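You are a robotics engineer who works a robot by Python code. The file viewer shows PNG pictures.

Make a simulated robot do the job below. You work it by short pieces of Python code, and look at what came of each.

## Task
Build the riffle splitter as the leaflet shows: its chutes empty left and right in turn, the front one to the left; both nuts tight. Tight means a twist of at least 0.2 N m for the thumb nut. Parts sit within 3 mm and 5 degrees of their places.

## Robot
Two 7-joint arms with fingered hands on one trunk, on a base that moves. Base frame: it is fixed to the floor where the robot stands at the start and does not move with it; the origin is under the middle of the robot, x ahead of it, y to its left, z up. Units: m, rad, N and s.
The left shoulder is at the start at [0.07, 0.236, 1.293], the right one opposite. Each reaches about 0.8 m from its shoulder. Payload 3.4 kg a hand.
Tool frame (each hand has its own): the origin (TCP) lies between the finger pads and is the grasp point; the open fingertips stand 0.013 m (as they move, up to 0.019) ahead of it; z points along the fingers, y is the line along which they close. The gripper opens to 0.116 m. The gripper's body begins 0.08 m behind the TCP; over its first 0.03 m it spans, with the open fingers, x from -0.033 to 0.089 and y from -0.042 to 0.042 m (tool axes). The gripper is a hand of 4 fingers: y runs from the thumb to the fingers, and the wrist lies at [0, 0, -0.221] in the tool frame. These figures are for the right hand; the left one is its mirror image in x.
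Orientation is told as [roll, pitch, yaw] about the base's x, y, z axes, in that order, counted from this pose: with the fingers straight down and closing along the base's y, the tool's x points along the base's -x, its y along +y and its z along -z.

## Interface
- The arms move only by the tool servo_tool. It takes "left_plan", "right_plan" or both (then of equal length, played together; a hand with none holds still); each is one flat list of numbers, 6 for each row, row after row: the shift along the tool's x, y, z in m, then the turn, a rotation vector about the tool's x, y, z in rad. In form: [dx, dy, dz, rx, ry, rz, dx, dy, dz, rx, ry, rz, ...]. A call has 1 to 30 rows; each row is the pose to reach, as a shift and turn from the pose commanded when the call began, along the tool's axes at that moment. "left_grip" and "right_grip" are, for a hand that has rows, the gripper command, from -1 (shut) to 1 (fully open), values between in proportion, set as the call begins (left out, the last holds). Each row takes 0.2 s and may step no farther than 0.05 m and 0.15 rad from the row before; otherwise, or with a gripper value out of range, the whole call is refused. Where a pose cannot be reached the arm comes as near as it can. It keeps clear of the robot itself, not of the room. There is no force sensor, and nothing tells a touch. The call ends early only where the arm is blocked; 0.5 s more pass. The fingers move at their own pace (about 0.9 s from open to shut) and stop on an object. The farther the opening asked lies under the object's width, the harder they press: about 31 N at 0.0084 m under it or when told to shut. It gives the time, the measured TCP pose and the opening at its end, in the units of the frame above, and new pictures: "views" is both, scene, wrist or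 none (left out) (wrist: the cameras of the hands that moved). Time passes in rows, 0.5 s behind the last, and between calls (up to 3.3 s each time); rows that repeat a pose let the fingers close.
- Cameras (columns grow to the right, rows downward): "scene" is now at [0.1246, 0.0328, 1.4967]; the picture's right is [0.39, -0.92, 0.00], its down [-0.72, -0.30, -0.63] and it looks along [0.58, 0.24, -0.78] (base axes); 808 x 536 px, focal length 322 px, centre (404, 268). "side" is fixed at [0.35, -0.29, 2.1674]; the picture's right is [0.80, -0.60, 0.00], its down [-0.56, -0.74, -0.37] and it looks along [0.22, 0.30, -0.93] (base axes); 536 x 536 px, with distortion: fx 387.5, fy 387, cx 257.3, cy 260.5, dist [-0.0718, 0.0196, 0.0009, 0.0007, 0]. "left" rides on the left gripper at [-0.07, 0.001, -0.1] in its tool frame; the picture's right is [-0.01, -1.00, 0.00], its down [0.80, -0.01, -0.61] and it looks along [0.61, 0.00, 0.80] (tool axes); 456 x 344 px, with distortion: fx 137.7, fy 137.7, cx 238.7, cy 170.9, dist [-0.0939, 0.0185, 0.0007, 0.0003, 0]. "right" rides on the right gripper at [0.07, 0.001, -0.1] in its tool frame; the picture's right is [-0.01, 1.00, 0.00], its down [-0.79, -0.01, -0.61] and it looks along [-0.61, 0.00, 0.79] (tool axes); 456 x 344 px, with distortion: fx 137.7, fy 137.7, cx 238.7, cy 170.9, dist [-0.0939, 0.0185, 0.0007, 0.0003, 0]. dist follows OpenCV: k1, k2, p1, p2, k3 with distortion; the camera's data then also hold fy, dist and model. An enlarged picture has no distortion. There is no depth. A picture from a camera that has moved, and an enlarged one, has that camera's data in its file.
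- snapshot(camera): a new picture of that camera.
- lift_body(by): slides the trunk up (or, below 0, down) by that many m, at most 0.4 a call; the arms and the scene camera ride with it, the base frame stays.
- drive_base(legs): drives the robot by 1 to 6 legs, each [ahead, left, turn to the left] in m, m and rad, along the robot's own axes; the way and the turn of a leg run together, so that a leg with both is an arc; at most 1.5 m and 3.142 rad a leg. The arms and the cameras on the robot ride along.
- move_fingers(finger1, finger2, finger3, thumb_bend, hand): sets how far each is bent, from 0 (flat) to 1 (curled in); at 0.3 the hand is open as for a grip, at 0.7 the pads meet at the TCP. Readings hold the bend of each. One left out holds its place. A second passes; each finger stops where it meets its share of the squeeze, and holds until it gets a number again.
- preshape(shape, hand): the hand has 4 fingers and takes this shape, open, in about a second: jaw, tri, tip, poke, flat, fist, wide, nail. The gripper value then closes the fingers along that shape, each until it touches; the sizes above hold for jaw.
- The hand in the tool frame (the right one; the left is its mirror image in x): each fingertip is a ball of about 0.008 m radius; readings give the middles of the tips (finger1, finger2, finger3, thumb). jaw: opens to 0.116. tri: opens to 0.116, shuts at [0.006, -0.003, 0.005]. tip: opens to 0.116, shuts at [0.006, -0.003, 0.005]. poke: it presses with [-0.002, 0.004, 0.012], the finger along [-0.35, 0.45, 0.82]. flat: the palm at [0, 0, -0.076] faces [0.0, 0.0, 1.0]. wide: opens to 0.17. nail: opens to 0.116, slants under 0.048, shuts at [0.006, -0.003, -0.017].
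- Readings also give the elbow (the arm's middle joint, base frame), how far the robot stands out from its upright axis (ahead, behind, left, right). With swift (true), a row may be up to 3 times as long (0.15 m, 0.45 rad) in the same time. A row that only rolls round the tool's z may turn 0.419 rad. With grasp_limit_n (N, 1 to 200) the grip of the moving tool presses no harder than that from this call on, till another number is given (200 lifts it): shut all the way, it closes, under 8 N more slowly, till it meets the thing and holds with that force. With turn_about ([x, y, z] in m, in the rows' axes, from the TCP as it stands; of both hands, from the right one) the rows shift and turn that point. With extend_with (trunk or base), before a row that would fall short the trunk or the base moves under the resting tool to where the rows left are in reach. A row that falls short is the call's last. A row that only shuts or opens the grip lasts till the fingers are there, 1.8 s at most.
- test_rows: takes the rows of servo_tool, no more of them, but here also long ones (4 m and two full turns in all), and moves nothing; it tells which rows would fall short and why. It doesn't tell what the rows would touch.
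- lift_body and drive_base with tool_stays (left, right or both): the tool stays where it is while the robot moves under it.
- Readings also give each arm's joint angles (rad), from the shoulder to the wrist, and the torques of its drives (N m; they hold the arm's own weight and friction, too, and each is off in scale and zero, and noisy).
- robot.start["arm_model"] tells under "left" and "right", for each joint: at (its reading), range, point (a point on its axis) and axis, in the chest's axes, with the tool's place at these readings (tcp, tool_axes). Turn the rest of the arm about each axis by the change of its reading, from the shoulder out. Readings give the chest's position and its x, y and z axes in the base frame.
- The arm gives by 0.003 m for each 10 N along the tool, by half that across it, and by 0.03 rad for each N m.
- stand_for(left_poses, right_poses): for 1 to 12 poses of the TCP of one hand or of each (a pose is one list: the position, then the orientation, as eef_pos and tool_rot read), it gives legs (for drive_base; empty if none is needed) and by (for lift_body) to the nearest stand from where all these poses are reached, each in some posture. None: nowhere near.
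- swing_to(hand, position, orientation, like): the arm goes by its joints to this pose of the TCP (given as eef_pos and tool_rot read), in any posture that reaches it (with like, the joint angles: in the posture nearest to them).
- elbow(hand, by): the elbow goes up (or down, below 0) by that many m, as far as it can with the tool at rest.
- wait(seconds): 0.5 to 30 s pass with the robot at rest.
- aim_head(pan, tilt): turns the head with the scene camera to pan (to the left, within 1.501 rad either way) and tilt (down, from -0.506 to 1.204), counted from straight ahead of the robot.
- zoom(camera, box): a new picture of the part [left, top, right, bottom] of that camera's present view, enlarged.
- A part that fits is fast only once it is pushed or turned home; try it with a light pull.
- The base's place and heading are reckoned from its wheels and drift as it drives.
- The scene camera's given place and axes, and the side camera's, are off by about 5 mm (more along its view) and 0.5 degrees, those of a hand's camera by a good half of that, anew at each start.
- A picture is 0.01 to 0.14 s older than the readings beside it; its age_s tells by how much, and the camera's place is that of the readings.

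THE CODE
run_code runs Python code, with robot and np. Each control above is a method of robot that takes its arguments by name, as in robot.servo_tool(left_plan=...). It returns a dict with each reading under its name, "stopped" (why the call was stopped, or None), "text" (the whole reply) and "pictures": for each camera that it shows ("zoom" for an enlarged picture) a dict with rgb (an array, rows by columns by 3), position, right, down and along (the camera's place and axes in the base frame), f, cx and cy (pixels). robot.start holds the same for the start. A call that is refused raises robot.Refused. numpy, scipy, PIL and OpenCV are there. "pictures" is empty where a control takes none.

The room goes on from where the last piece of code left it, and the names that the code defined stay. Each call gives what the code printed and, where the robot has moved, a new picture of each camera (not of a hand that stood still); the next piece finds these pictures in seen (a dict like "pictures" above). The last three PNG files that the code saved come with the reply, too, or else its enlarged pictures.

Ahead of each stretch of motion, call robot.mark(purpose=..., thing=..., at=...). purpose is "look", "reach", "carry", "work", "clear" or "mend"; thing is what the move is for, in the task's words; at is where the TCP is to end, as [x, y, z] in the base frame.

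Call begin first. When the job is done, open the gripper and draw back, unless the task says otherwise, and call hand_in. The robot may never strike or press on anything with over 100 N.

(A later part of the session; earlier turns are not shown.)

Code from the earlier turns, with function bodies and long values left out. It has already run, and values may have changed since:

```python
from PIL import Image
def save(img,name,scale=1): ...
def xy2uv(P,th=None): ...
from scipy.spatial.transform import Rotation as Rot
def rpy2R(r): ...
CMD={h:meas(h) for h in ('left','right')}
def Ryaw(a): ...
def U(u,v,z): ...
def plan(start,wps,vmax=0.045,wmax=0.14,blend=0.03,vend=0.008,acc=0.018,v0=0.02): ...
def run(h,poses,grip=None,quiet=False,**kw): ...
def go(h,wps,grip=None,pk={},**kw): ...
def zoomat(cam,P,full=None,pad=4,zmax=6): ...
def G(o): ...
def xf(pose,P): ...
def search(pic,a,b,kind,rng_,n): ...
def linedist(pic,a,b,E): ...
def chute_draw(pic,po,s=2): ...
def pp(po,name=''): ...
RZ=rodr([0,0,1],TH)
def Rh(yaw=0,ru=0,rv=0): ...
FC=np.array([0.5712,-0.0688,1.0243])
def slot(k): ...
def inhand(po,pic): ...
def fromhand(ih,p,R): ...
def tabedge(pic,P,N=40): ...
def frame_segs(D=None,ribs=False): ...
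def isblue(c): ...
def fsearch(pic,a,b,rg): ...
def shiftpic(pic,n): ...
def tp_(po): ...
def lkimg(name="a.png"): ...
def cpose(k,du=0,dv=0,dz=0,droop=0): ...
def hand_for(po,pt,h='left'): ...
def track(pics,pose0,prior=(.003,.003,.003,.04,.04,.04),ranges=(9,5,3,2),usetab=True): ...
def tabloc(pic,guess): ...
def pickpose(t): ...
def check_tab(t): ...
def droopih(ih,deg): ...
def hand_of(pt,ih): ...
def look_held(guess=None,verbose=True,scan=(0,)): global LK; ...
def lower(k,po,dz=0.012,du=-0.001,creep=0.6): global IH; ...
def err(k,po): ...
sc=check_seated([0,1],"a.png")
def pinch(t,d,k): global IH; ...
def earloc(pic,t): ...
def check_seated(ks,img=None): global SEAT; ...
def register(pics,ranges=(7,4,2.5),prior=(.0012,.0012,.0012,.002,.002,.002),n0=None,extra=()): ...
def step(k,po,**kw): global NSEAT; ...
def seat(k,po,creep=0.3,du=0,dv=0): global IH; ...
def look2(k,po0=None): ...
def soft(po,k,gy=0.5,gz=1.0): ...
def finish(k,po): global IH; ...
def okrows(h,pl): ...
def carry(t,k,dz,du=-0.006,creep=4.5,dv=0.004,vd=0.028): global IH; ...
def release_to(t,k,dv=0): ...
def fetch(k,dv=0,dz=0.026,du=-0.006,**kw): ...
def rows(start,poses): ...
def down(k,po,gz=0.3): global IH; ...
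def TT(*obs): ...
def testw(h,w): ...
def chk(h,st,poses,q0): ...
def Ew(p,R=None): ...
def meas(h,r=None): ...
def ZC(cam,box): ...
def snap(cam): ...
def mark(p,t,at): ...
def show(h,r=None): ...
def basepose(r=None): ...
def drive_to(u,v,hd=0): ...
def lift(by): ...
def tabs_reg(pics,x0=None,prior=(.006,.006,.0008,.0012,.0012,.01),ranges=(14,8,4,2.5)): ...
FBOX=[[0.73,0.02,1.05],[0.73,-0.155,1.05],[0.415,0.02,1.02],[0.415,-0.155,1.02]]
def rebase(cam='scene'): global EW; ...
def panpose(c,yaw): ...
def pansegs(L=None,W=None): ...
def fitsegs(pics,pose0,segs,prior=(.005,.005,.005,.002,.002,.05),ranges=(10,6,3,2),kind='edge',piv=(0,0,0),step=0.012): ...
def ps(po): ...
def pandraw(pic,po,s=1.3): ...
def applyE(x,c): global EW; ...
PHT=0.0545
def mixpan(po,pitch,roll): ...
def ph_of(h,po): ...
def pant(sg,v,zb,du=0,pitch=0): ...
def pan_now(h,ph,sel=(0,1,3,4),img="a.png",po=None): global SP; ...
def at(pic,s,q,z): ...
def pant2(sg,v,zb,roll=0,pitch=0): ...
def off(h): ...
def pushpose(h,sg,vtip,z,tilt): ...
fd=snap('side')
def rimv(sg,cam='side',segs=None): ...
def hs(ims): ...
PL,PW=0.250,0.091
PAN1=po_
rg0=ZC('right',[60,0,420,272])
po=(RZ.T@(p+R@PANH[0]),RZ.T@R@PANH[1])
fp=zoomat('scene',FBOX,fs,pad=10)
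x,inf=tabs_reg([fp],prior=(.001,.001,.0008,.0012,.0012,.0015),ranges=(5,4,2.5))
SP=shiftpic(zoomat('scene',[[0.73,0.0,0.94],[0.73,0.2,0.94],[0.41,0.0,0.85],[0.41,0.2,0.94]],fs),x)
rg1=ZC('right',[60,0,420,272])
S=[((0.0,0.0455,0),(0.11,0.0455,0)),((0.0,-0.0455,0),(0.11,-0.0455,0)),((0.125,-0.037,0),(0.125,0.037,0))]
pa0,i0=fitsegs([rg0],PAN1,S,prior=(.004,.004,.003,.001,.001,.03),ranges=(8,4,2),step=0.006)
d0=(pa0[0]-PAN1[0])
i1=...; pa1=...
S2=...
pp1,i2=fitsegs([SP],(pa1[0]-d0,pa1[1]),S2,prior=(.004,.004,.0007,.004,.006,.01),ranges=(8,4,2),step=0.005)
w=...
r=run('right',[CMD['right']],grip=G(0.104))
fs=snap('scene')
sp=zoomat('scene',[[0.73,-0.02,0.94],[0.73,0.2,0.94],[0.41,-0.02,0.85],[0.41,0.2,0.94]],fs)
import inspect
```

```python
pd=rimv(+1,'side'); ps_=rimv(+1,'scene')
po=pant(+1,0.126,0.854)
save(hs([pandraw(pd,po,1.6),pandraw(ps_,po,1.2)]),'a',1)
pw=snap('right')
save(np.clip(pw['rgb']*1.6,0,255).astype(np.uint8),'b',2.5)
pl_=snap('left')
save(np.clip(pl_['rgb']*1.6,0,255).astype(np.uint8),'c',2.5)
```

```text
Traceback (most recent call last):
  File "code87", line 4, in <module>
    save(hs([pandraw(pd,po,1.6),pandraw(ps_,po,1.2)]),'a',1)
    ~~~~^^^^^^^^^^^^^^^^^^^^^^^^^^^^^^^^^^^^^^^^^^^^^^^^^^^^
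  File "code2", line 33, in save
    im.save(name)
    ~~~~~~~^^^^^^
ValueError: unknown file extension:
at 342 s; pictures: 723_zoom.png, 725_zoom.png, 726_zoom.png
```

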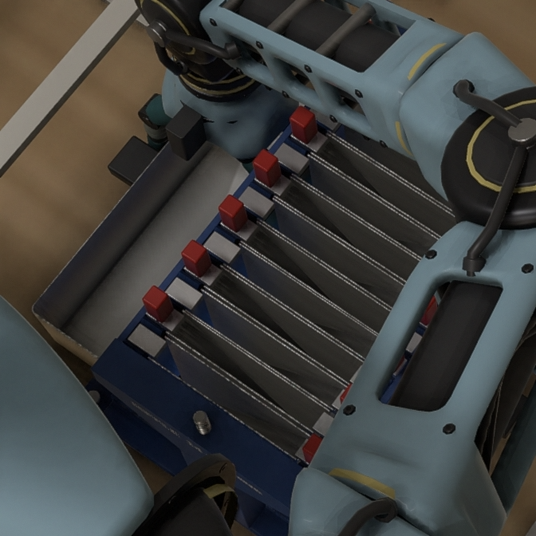

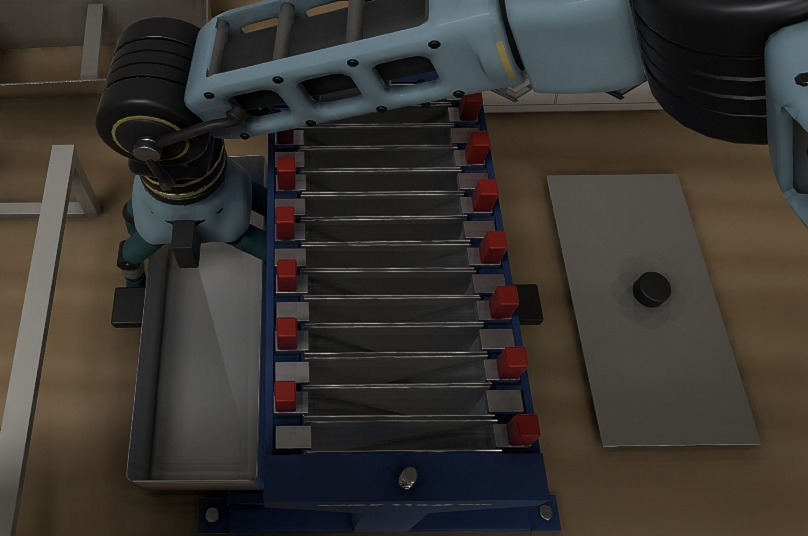

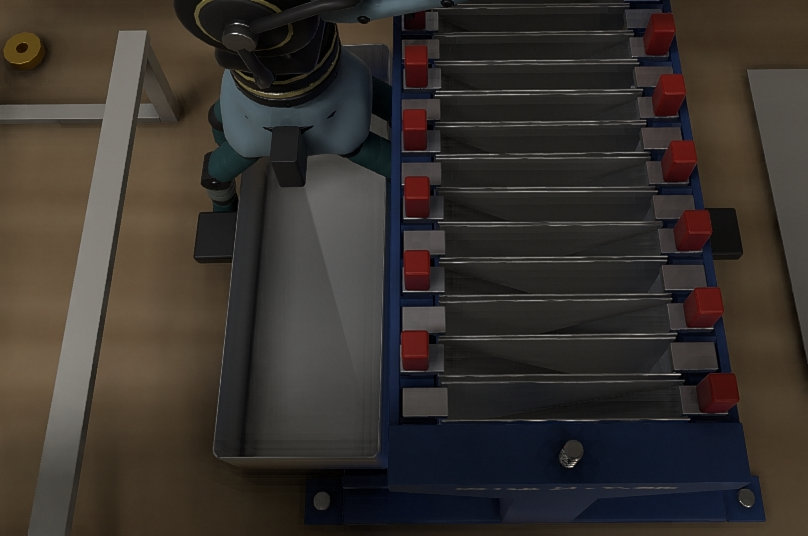

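```python
pw=snap('right')
po=pant(+1,0.126,0.854)
save(hs([pandraw(pd,po,1.6),pandraw(ps_,po,1.6)]),'a.png',1)
save(pandraw(pw,po,2.5),'b.png',1)
pl_=snap('left')
save(pandraw(pl_,po,2.5),'c.png',1)
```

```text
at 342 s; pictures: b.png, c.png
```

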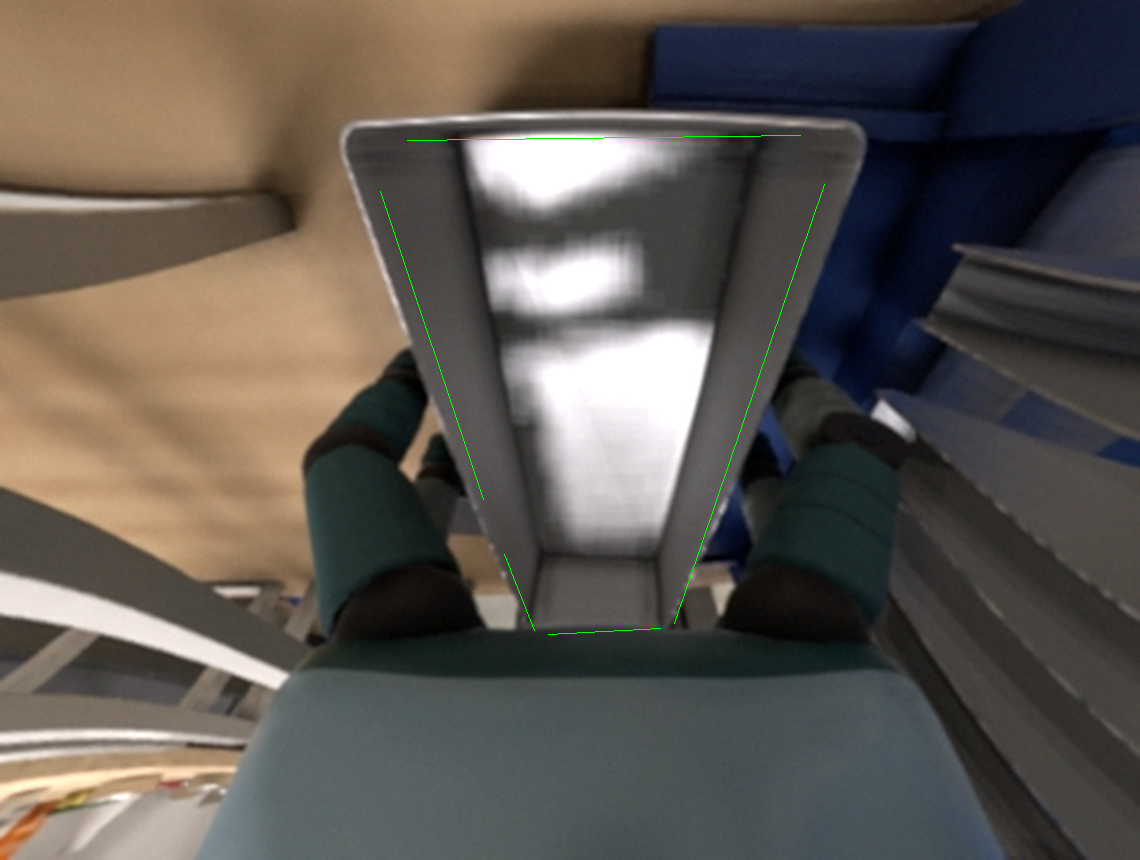

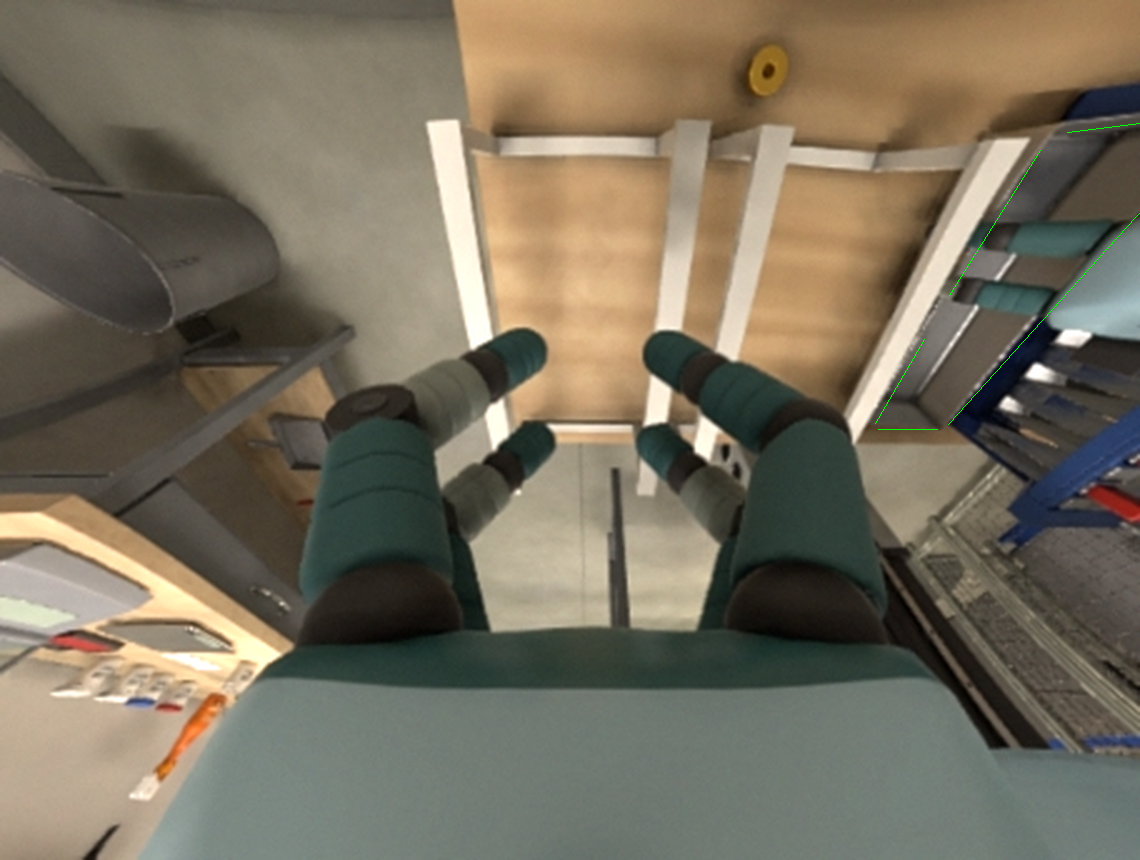

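```python
po=pant(+1,0.126,0.854)
for pics in ([pw],[pd,ps_],[pw,pd,ps_,pl_]):
    pf,inf=fitsegs(pics,pant(+1,0.126,0.859,0,-2),pansegs(),prior=(.01,.01,.01,.1,.1,.05),ranges=(12,8,5,3,2))
    print(inf);ps(pf)
    print(np.round(xf(pf,[(PL/2,PW/2,0),(PL/2,-PW/2,0),(-PL/2,PW/2,0),(-PL/2,-PW/2,0)]),4))
save(hs([pandraw(pd,pf,1.6),pandraw(ps_,pf,1.3)]),'a2.png',1)
save(pandraw(pw,pf,2.5),'b2.png',1)
zb=ZC('right',[230,0,456,170]); save(np.clip(zb['rgb']*2.2,0,255),'c2.png',2)
```

```text
{'n': 42, 'inl': 0.93}
[[0.6988 0.1032 0.9172]
 [0.6981 0.0122 0.9201]
 [0.449  0.1049 0.9077]
 [0.4483 0.0139 0.9107]]
{'n': 79, 'inl': 0.97}
[[0.698  0.106  0.9114]
 [0.6966 0.0155 0.9214]
 [0.4481 0.109  0.9038]
 [0.4467 0.0185 0.9138]]
{'n': 138, 'inl': 0.97}
[[0.6979 0.1055 0.9133]
 [0.6961 0.0151 0.9239]
 [0.4482 0.1092 0.9022]
 [0.4464 0.0189 0.9128]]
at 342 s; pictures: a2.png, b2.png, c2.png
```

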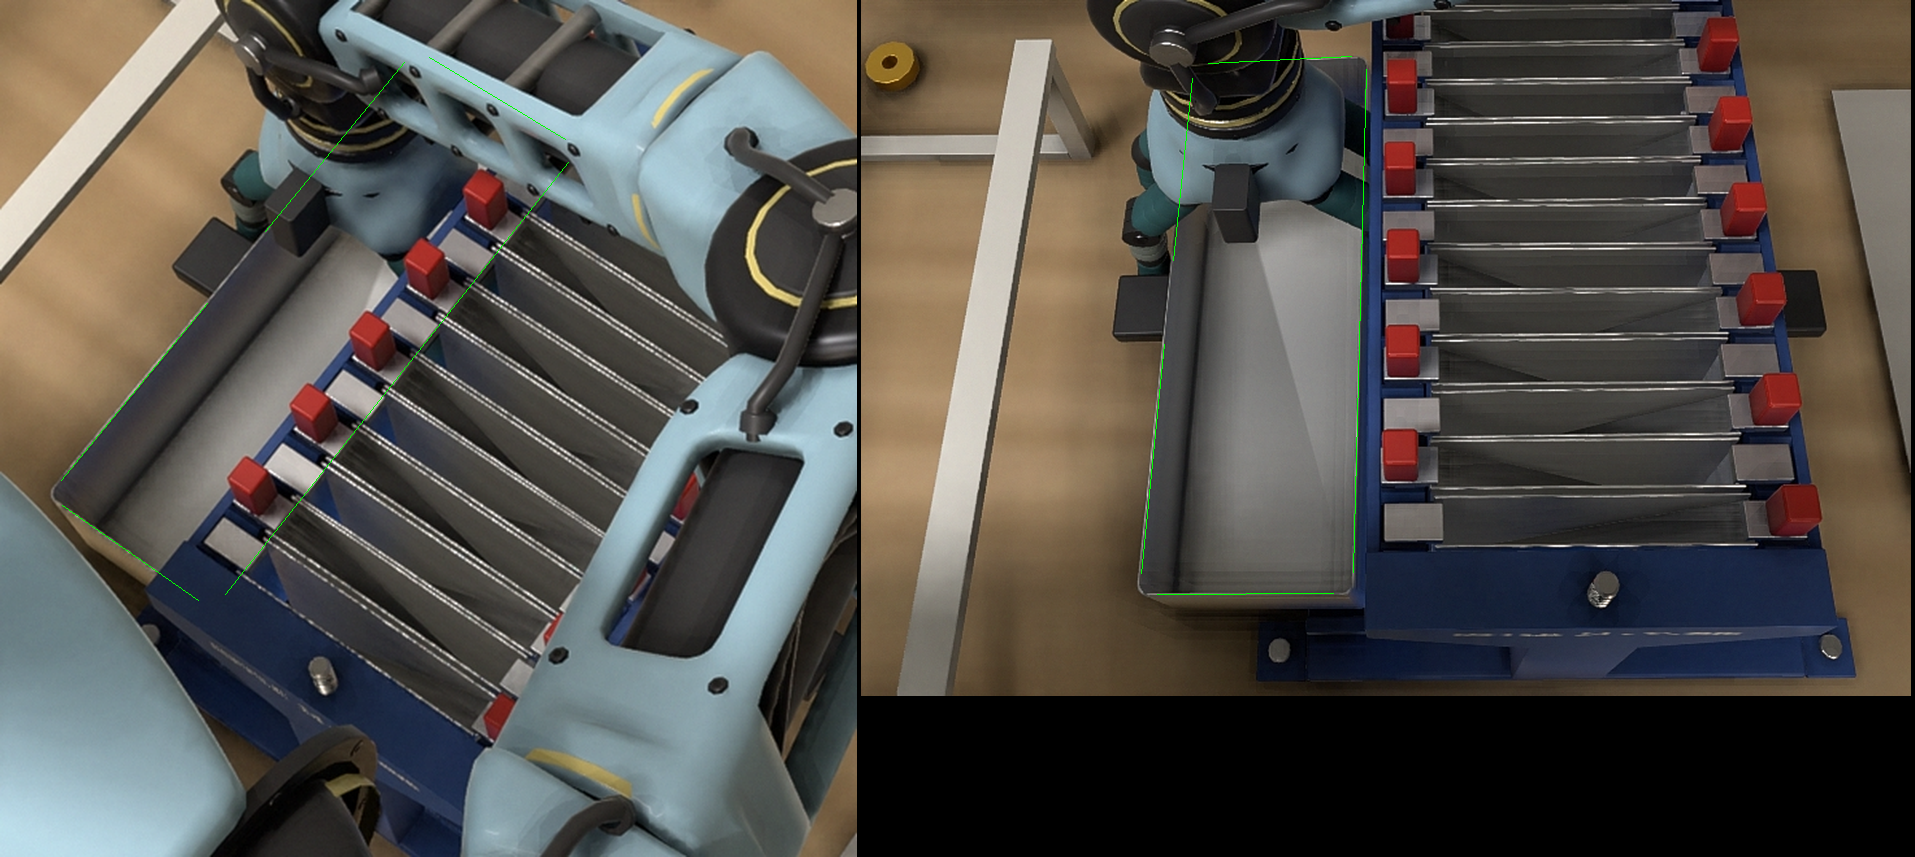

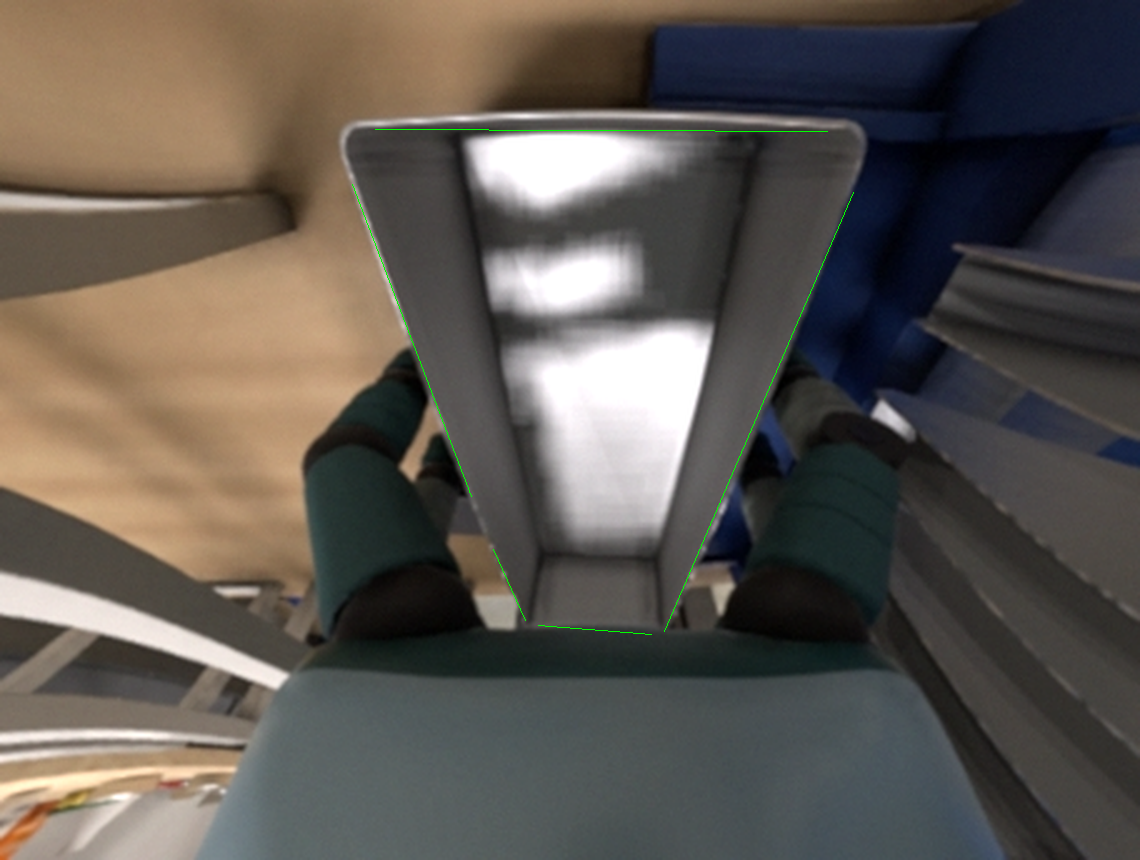

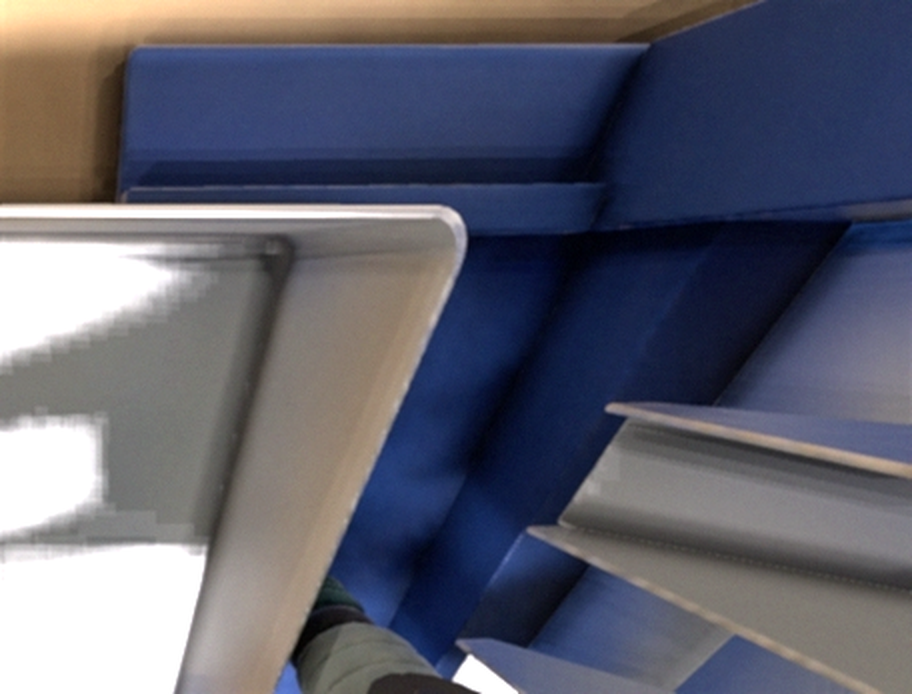

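```python
print('cam',xy2uv(zb['position'][:2]) if True else None, zb['position'][2])
sc=2
for nm,p,z in [('guide far edge',(300,186),0.865),('guide near edge',(520,235),0.865),('guide near edge2',(590,232),0.865),('guide end',(124,192),0.865),('rim outer',(300,204),0.921),('rim outer L',(20,204),0.918),('floor far edge',(270,243),0.867),('base far edge',(300,45),0.854)]:
    print(nm,np.round(at(zb,sc,p,z),4))
zs=zoomat('scene',[[0.42,0.0,0.85],[0.47,0.12,0.92],[0.42,0.12,0.85]])
fd=snap('scene');fp=zoomat('scene',FBOX,fd,pad=10);x,inf=tabs_reg([fp],prior=(.002,.002,.001,.001,.001,.0015),ranges=(5,4,2.5));print(x,inf)
zs=shiftpic(zs,x)
save(np.clip(zs['rgb']*2.5,0,255),'a3.png',1.6)
zd=zoomat('side',[[0.42,0.0,0.85],[0.47,0.12,0.92],[0.42,0.12,0.85]])
save(np.clip(zd['rgb']*2.5,0,255),'b3.png',1.6)
```

```text
Traceback (most recent call last):
  File "code90", line 2, in <module>
    print('cam',xy2uv(zb['position'][:2]) if True else None, zb['position'][2])
                ~~~~~^^^^^^^^^^^^^^^^^^^^
  File "code7", line 10, in xy2uv
    P=np.array(P);return np.array([P[0]*np.cos(th)+P[1]*np.sin(th),-P[0]*np.sin(th)+P[1]*np.cos(th),P[2]])
                                                                                                    ~^^^
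IndexError: index 2 is out of bounds for axis 0 with size 2
at 342 s; pictures: none, as the robot has not moved
```

```python
print('cam',xy2uv(zb['position']))
sc=2
for nm,p,z in [('guide far edge',(300,186),0.865),('guide near edge',(520,235),0.865),('guide near edge2',(590,232),0.865),('guide end',(124,192),0.865),('rim outer',(300,204),0.921),('rim outer L',(20,204),0.918),('floor far edge',(270,243),0.867),('base far edge',(300,45),0.854)]:
    print(nm,np.round(at(zb,sc,p,z),4))
zs=zoomat('scene',[[0.42,0.0,0.85],[0.47,0.12,0.92],[0.42,0.12,0.85]])
fd=snap('scene');fp=zoomat('scene',FBOX,fd,pad=10);x,inf=tabs_reg([fp],prior=(.002,.002,.001,.001,.001,.0015),ranges=(5,4,2.5));print(x,inf)
zs=shiftpic(zs,x)
save(np.clip(zs['rgb']*2.5,0,255),'a3.png',1.6)
zd=zoomat('side',[[0.42,0.0,0.85],[0.47,0.12,0.92],[0.42,0.12,0.85]])
save(np.clip(zd['rgb']*2.5,0,255),'b3.png',1.6)
```

```text
cam [0.6927 0.0627 0.9896]
guide far edge [0.7048 0.0097 0.865 ]
guide near edge [ 0.6979 -0.0353  0.865 ]
guide near edge2 [ 0.6982 -0.0489  0.865 ]
guide end [0.7043 0.0414 0.865 ]
rim outer [0.6981 0.0331 0.921 ]
rim outer L [0.6985 0.0612 0.918 ]
floor far edge [0.6972 0.0137 0.867 ]
base far edge [0.7229 0.0108 0.854 ]
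[ 0.0003  0.0002  0.0001  0.0001 -0.0003  0.0004] {'tabs': 11, 'n': 256, 'inl': 0.85}
at 342 s; pictures: a3.png, b3.png
```

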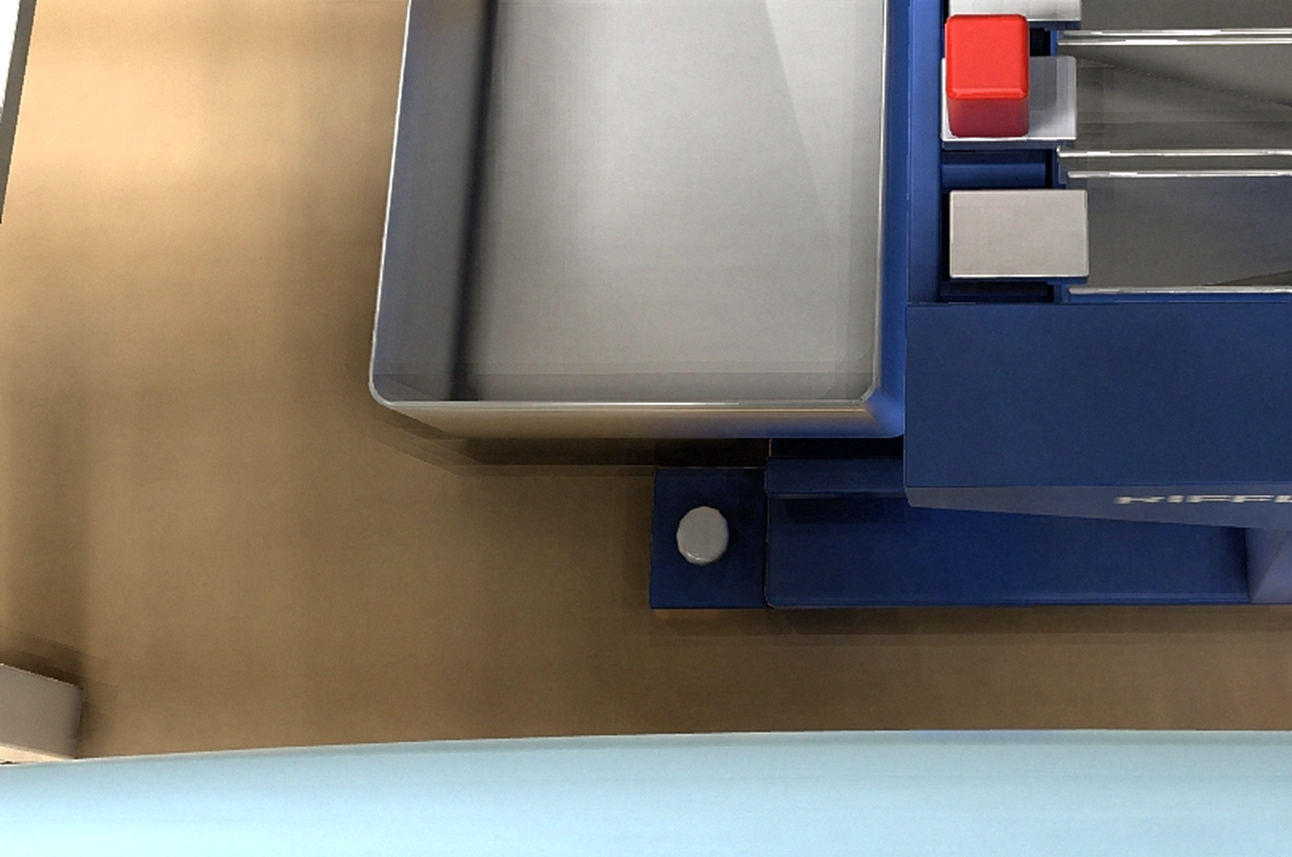

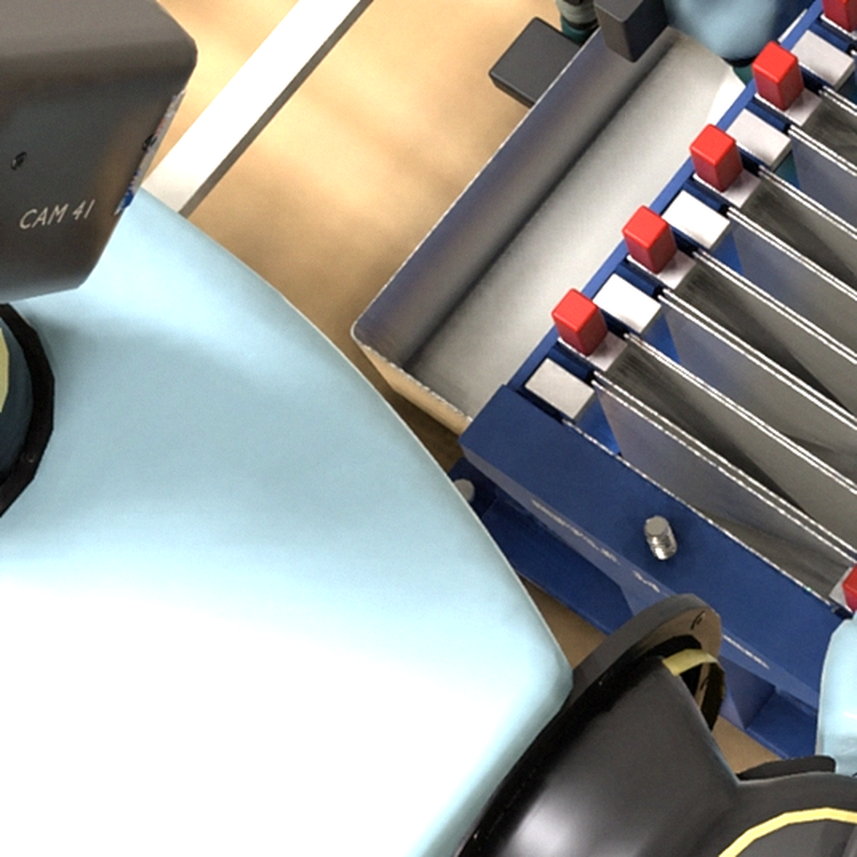

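```python
for nm,p,z in [('pan near bottom',(820,437),0.857),('front guide inner',(820,459),0.865),('front guide outer',(820,492),0.865)]:
    print(nm,np.round(at(zs,1.6,p,z),4))
p0,R0=meas('right')
mark('mend','left pan',p0+RZ@[-0.0045,0,0.002])
run('right',[CMD['right']],grip=G(0.078))
pc,Rc=CMD['right']
run('right',[(pc+RZ@[-0.002,0,0.002],Rc),(pc+RZ@[-0.004,0,0.003],Rc),(pc+RZ@[-0.0055,0,0.003],Rc)])
def panlook(po0,name='a4.png'):
    pw=snap('right');pd=rimv(+1,'side');pq=rimv(+1,'scene')
    pf,inf=fitsegs([pw,pd,pq],po0,pansegs(),prior=(.01,.01,.01,.1,.1,.05),ranges=(10,6,4,3,2))
    print(inf);print(np.round(xf(pf,[(PL/2,PW/2,0),(PL/2,-PW/2,0),(-PL/2,PW/2,0),(-PL/2,-PW/2,0)]),4))
    print('bottom');print(np.round(xf(pf,[(PL/2,PW/2,-PHT),(PL/2,-PW/2,-PHT),(-PL/2,PW/2,-PHT),(-PL/2,-PW/2,-PHT)]),4))
    zb=ZC('right',[230,0,456,170]);zs=zoomat('scene',[[0.42,0.0,0.85],[0.47,0.12,0.92],[0.42,0.12,0.85]])
    save(hs([np.array(Image.fromarray(np.clip(zb['rgb']*2.2,0,255).astype(np.uint8)).resize((912,688))),np.clip(zs['rgb']*2.5,0,255).astype(np.uint8)]),name,1)
    return pf,zb,zs
pf2,zb,zs=panlook((pf[0]+[-0.004,0,0.002],pf[1]))
```

```text
pan near bottom [0.4481 0.0319 0.857 ]
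front guide inner [0.4433 0.0313 0.865 ]
front guide outer [0.4377 0.0311 0.865 ]
right t 342.6 uvz [0.6177 0.0604 0.8946] rot [ 0.047 -0.057  3.136] err mm [-6.2 -1.3  2.6] rerr [-0.077 -0.084 -2.834] open 0.0866 q [ 1.39 -0.07 -2.    1.36 -1.62  1.18 -0.1 ] chestz 1.3115
right t 343.7 uvz [0.6133 0.0599 0.8967] rot [ 0.043 -0.053  3.137] err mm [-5.1 -1.7  1.7] rerr [-0.072 -0.077 -2.834] open 0.0866 q [ 1.4  -0.06 -2.    1.4  -1.63  1.17 -0.07] chestz 1.3107
{'n': 106, 'inl': 0.98}
[[0.6941 0.1037 0.9148]
 [0.6928 0.0132 0.9244]
 [0.4442 0.1062 0.9064]
 [0.443  0.0157 0.916 ]]
bottom
[[0.6958 0.0979 0.8606]
 [0.6946 0.0075 0.8702]
 [0.446  0.1004 0.8523]
 [0.4448 0.0099 0.8619]]
at 344 s; pictures: scene, right, side, a4.png
```

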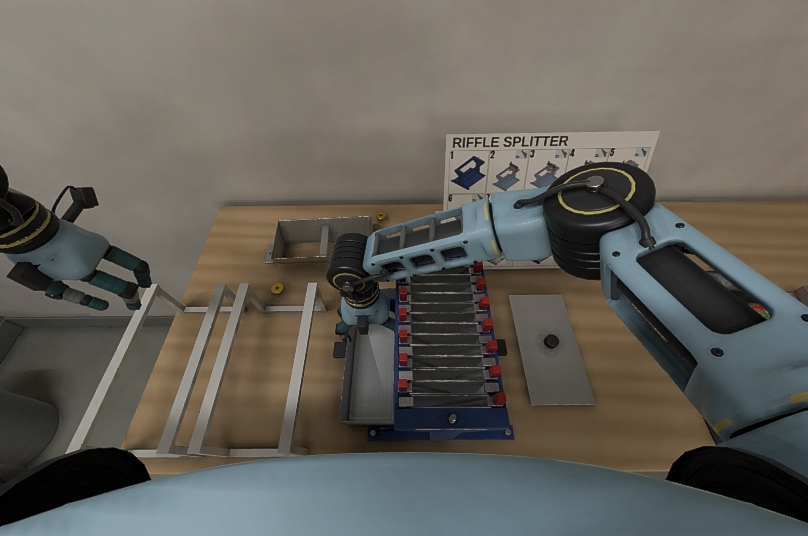

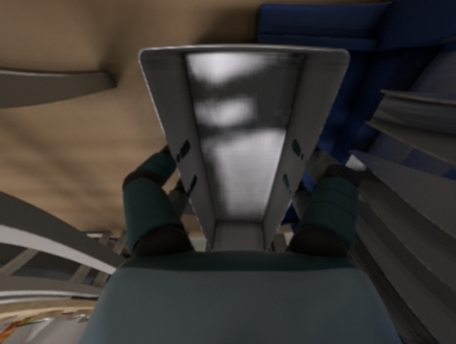

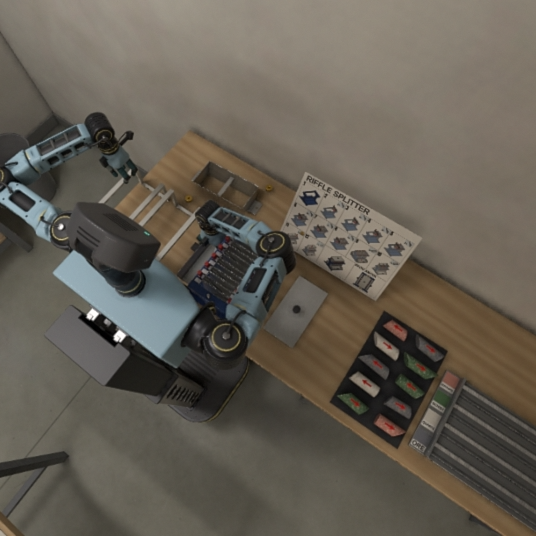

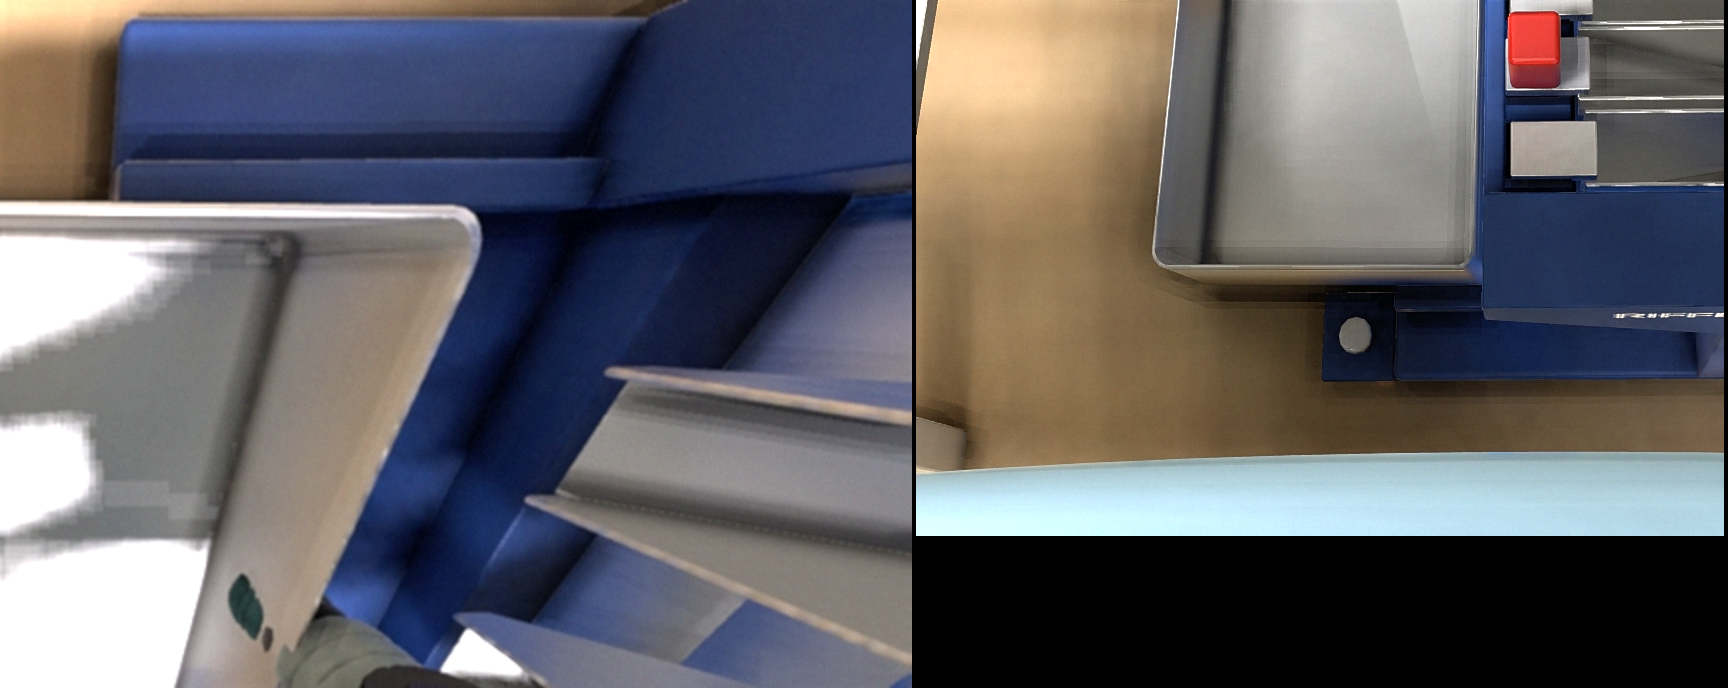

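```python
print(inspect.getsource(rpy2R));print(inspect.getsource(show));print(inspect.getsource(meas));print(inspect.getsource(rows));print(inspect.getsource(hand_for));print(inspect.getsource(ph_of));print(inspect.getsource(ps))
import types,dis
used=set()
def names(co):
    s={i.argval for i in dis.get_instructions(co) if i.opname in('LOAD_GLOBAL',)}
    for c in co.co_consts:
        if isinstance(c,types.CodeType): s|=names(c)
    return s
for k_,v_ in list(globals().items()):
    if isinstance(v_,types.FunctionType) and v_.__code__.co_filename.startswith('code'): used|=names(v_.__code__)
import builtins
print(sorted(n_ for n_ in used if not hasattr(builtins,n_) and not isinstance(globals().get(n_),(types.FunctionType,types.ModuleType))))
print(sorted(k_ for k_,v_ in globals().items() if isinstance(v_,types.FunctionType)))
```

```text
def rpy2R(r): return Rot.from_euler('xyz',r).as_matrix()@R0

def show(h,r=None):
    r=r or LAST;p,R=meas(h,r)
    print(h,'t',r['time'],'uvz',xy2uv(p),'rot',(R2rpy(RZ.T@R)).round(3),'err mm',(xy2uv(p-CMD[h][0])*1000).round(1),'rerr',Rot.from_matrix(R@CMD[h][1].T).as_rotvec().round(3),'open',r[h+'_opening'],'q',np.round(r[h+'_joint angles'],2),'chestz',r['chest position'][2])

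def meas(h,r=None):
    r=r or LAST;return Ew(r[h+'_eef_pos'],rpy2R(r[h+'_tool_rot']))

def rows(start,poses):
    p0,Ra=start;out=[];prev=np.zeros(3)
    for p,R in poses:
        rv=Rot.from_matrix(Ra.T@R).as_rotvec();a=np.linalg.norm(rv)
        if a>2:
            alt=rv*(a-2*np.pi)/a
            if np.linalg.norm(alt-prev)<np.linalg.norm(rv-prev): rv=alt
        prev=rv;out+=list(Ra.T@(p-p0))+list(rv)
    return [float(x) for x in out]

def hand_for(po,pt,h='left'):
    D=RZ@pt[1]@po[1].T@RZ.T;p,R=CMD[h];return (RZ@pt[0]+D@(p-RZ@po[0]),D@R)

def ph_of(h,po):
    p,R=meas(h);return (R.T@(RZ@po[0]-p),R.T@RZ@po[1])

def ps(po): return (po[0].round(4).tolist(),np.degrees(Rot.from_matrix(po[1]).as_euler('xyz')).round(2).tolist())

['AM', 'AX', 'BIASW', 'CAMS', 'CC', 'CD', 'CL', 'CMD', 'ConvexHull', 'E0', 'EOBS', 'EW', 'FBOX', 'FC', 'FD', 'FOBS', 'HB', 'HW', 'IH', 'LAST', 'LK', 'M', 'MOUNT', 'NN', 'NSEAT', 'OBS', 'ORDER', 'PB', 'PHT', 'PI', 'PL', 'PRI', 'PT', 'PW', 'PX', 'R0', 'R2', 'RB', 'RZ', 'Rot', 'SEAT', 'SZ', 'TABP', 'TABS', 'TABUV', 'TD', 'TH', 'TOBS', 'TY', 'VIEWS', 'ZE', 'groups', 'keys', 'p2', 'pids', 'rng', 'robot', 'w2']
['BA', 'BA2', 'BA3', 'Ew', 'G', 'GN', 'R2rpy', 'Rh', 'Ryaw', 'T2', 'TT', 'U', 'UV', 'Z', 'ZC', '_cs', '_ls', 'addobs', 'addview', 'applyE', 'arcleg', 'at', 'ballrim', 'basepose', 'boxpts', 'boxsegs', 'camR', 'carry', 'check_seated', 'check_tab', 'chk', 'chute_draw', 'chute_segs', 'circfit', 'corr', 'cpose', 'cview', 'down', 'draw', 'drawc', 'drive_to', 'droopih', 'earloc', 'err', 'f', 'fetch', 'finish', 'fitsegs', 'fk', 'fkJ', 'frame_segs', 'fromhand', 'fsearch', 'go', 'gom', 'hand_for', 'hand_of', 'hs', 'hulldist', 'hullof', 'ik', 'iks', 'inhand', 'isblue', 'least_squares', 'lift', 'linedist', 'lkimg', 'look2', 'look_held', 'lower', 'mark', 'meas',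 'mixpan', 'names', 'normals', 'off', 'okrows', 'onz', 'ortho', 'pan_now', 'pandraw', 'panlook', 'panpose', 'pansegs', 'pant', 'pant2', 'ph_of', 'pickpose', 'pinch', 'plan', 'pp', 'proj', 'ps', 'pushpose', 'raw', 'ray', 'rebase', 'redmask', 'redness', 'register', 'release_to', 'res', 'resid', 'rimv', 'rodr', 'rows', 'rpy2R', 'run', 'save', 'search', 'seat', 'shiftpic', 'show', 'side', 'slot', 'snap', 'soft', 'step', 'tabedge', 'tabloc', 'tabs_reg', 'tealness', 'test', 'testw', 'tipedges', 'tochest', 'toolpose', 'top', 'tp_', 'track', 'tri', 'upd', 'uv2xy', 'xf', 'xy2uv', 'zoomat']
at 344 s; pictures: none, as the robot has not moved
```

```python
R0=np.diag([-1.,1.,-1.])
show('right')
print(ps(pf2))
# target: level in pitch, resting on the base edge and the table (rolled about 3 deg)
c_=xf(pf2,[(0,0,-PHT)])[0];print('bottom centre',c_)
tg_=pant2(+1,c_[1]-FC[1]-0.002,0.8535,roll=3.0,pitch=0)
print(ps(tg_))
w_=hand_for(pf2,tg_,'right');print(xy2uv(w_[0]-CMD['right'][0]),np.degrees(Rot.from_matrix(RZ.T@w_[1]@CMD['right'][1].T@RZ).as_rotvec()))
```

```text
right t 343.7 uvz [0.6133 0.0599 0.8967] rot [ 0.043 -0.053  3.137] err mm [-5.1 -1.7  1.7] rerr [ 0.004 -0.006  0.   ] open 0.0866 q [ 1.4  -0.06 -2.    1.4  -1.63  1.17 -0.07] chestz 1.3107
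([0.5685, 0.0597, 0.9154], [-6.06, -1.92, -0.57])
bottom centre [0.5703 0.0539 0.8612]
([0.5712, 0.0548, 0.9079], [-3.0, 0.0, 0.0])
[ 0.0019 -0.0032 -0.009 ] [3.0649 1.9043 0.6185]
at 344 s; pictures: none, as the robot has not moved
```

```python
tg_=(np.array([0.5710,pf2[0][1]-0.001,pf2[0][2]-0.0065]),Rot.from_euler('xyz',np.radians([-5.5,0,-0.2])).as_matrix())
w_=hand_for(pf2,tg_,'right');print(xy2uv(w_[0]-CMD['right'][0]))
w_=(w_[0]+RZ@[-0.0015,0,0],w_[1])
mark('mend','left pan',w_[0]-off('right'))
go('right',[w_],pk=dict(vmax=0.004,v0=0.003,vend=0.002,wmax=0.0125))
pf3,zb,zs=panlook(tg_)
```

```text
[ 0.0017 -0.0005 -0.0081]
right t 344.9 uvz [0.6132 0.0595 0.8901] rot [ 0.036 -0.085 -3.141] err mm [-5.4 -1.7  3.2] rerr [ 0.002 -0.009 -0.002] open 0.0866 q [ 1.37 -0.06 -2.    1.36 -1.6   1.17 -0.13] chestz 1.3108
{'n': 112, 'inl': 0.98}
[[0.6961 0.1039 0.9063]
 [0.6954 0.0133 0.9155]
 [0.4461 0.1059 0.906 ]
 [0.4454 0.0154 0.9152]]
bottom
[[0.6961 0.0984 0.8521]
 [0.6954 0.0079 0.8613]
 [0.4462 0.1004 0.8518]
 [0.4454 0.0099 0.8609]]
at 345 s; pictures: scene, right, side, a4.png
```

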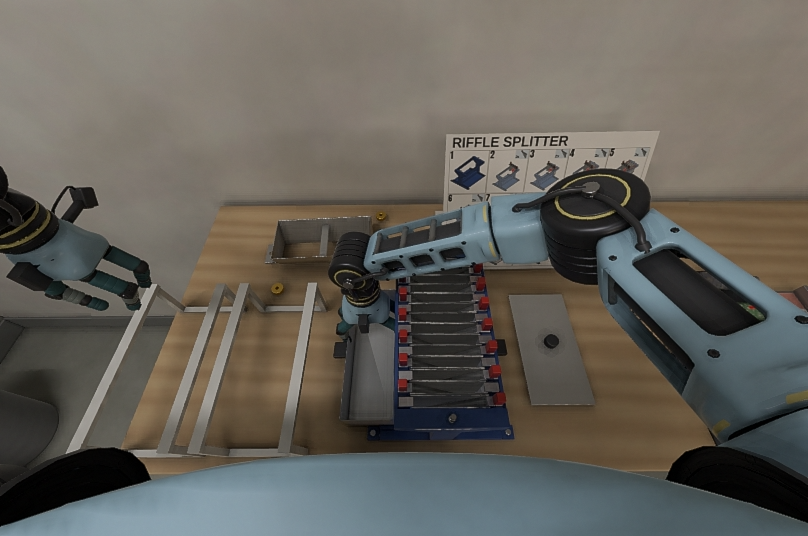

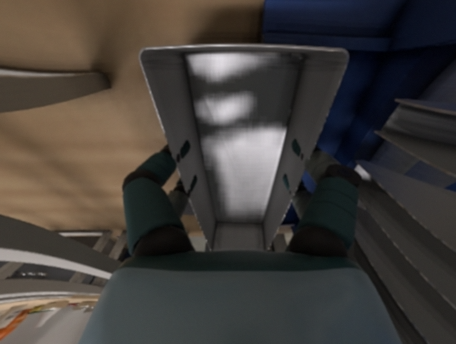

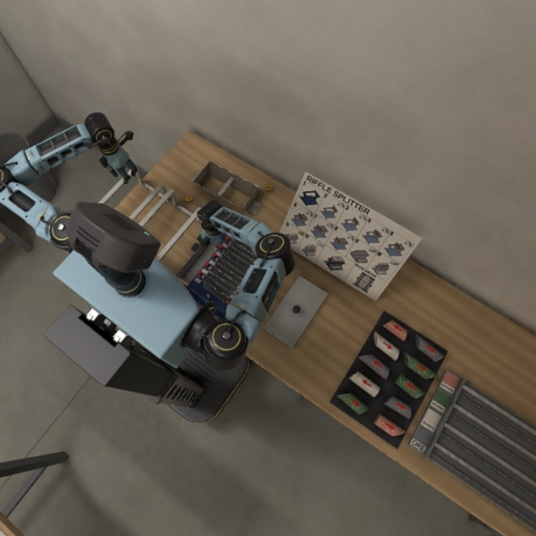

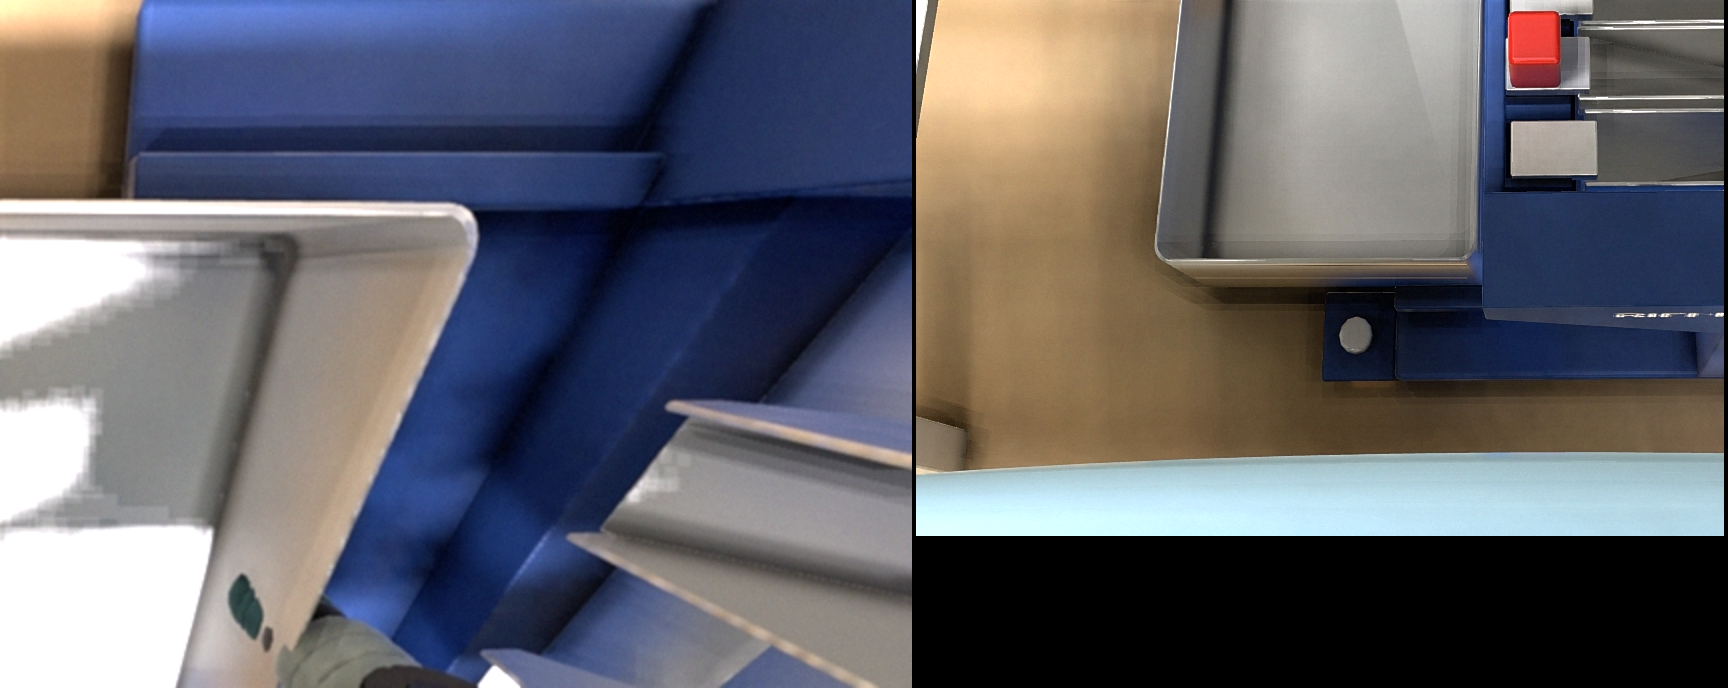

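```python
def _w():
    o=off('right');p,R=CMD['right']
    def rolled(deg): return RZ@Rot.from_rotvec([-np.radians(deg),0,0]).as_matrix()@RZ.T@R
    park=(U(0.60,-0.30,1.10),Ryaw(np.pi))
    w1=[(p+RZ@[0,0.003,0.020],R,0.012),(p+RZ@[0,0.008,0.048],rolled(6),0.016)]
    w2=[(U(0.613,0.092,0.985)+o,rolled(6),0.025),(U(0.612,0.092,1.10)+o,Ryaw(np.pi)),(U(0.61,0.04,1.125)+o,Ryaw(np.pi)),(U(0.60,-0.2,1.125)+o,Ryaw(np.pi)),(park[0]+o,park[1])]
    return w1,w2,park
w1_,w2_,park_=_w()
print(okrows('right',plan(CMD['right'],w1_+w2_)))
```

```text
None
at 345 s; pictures: scene, side
```

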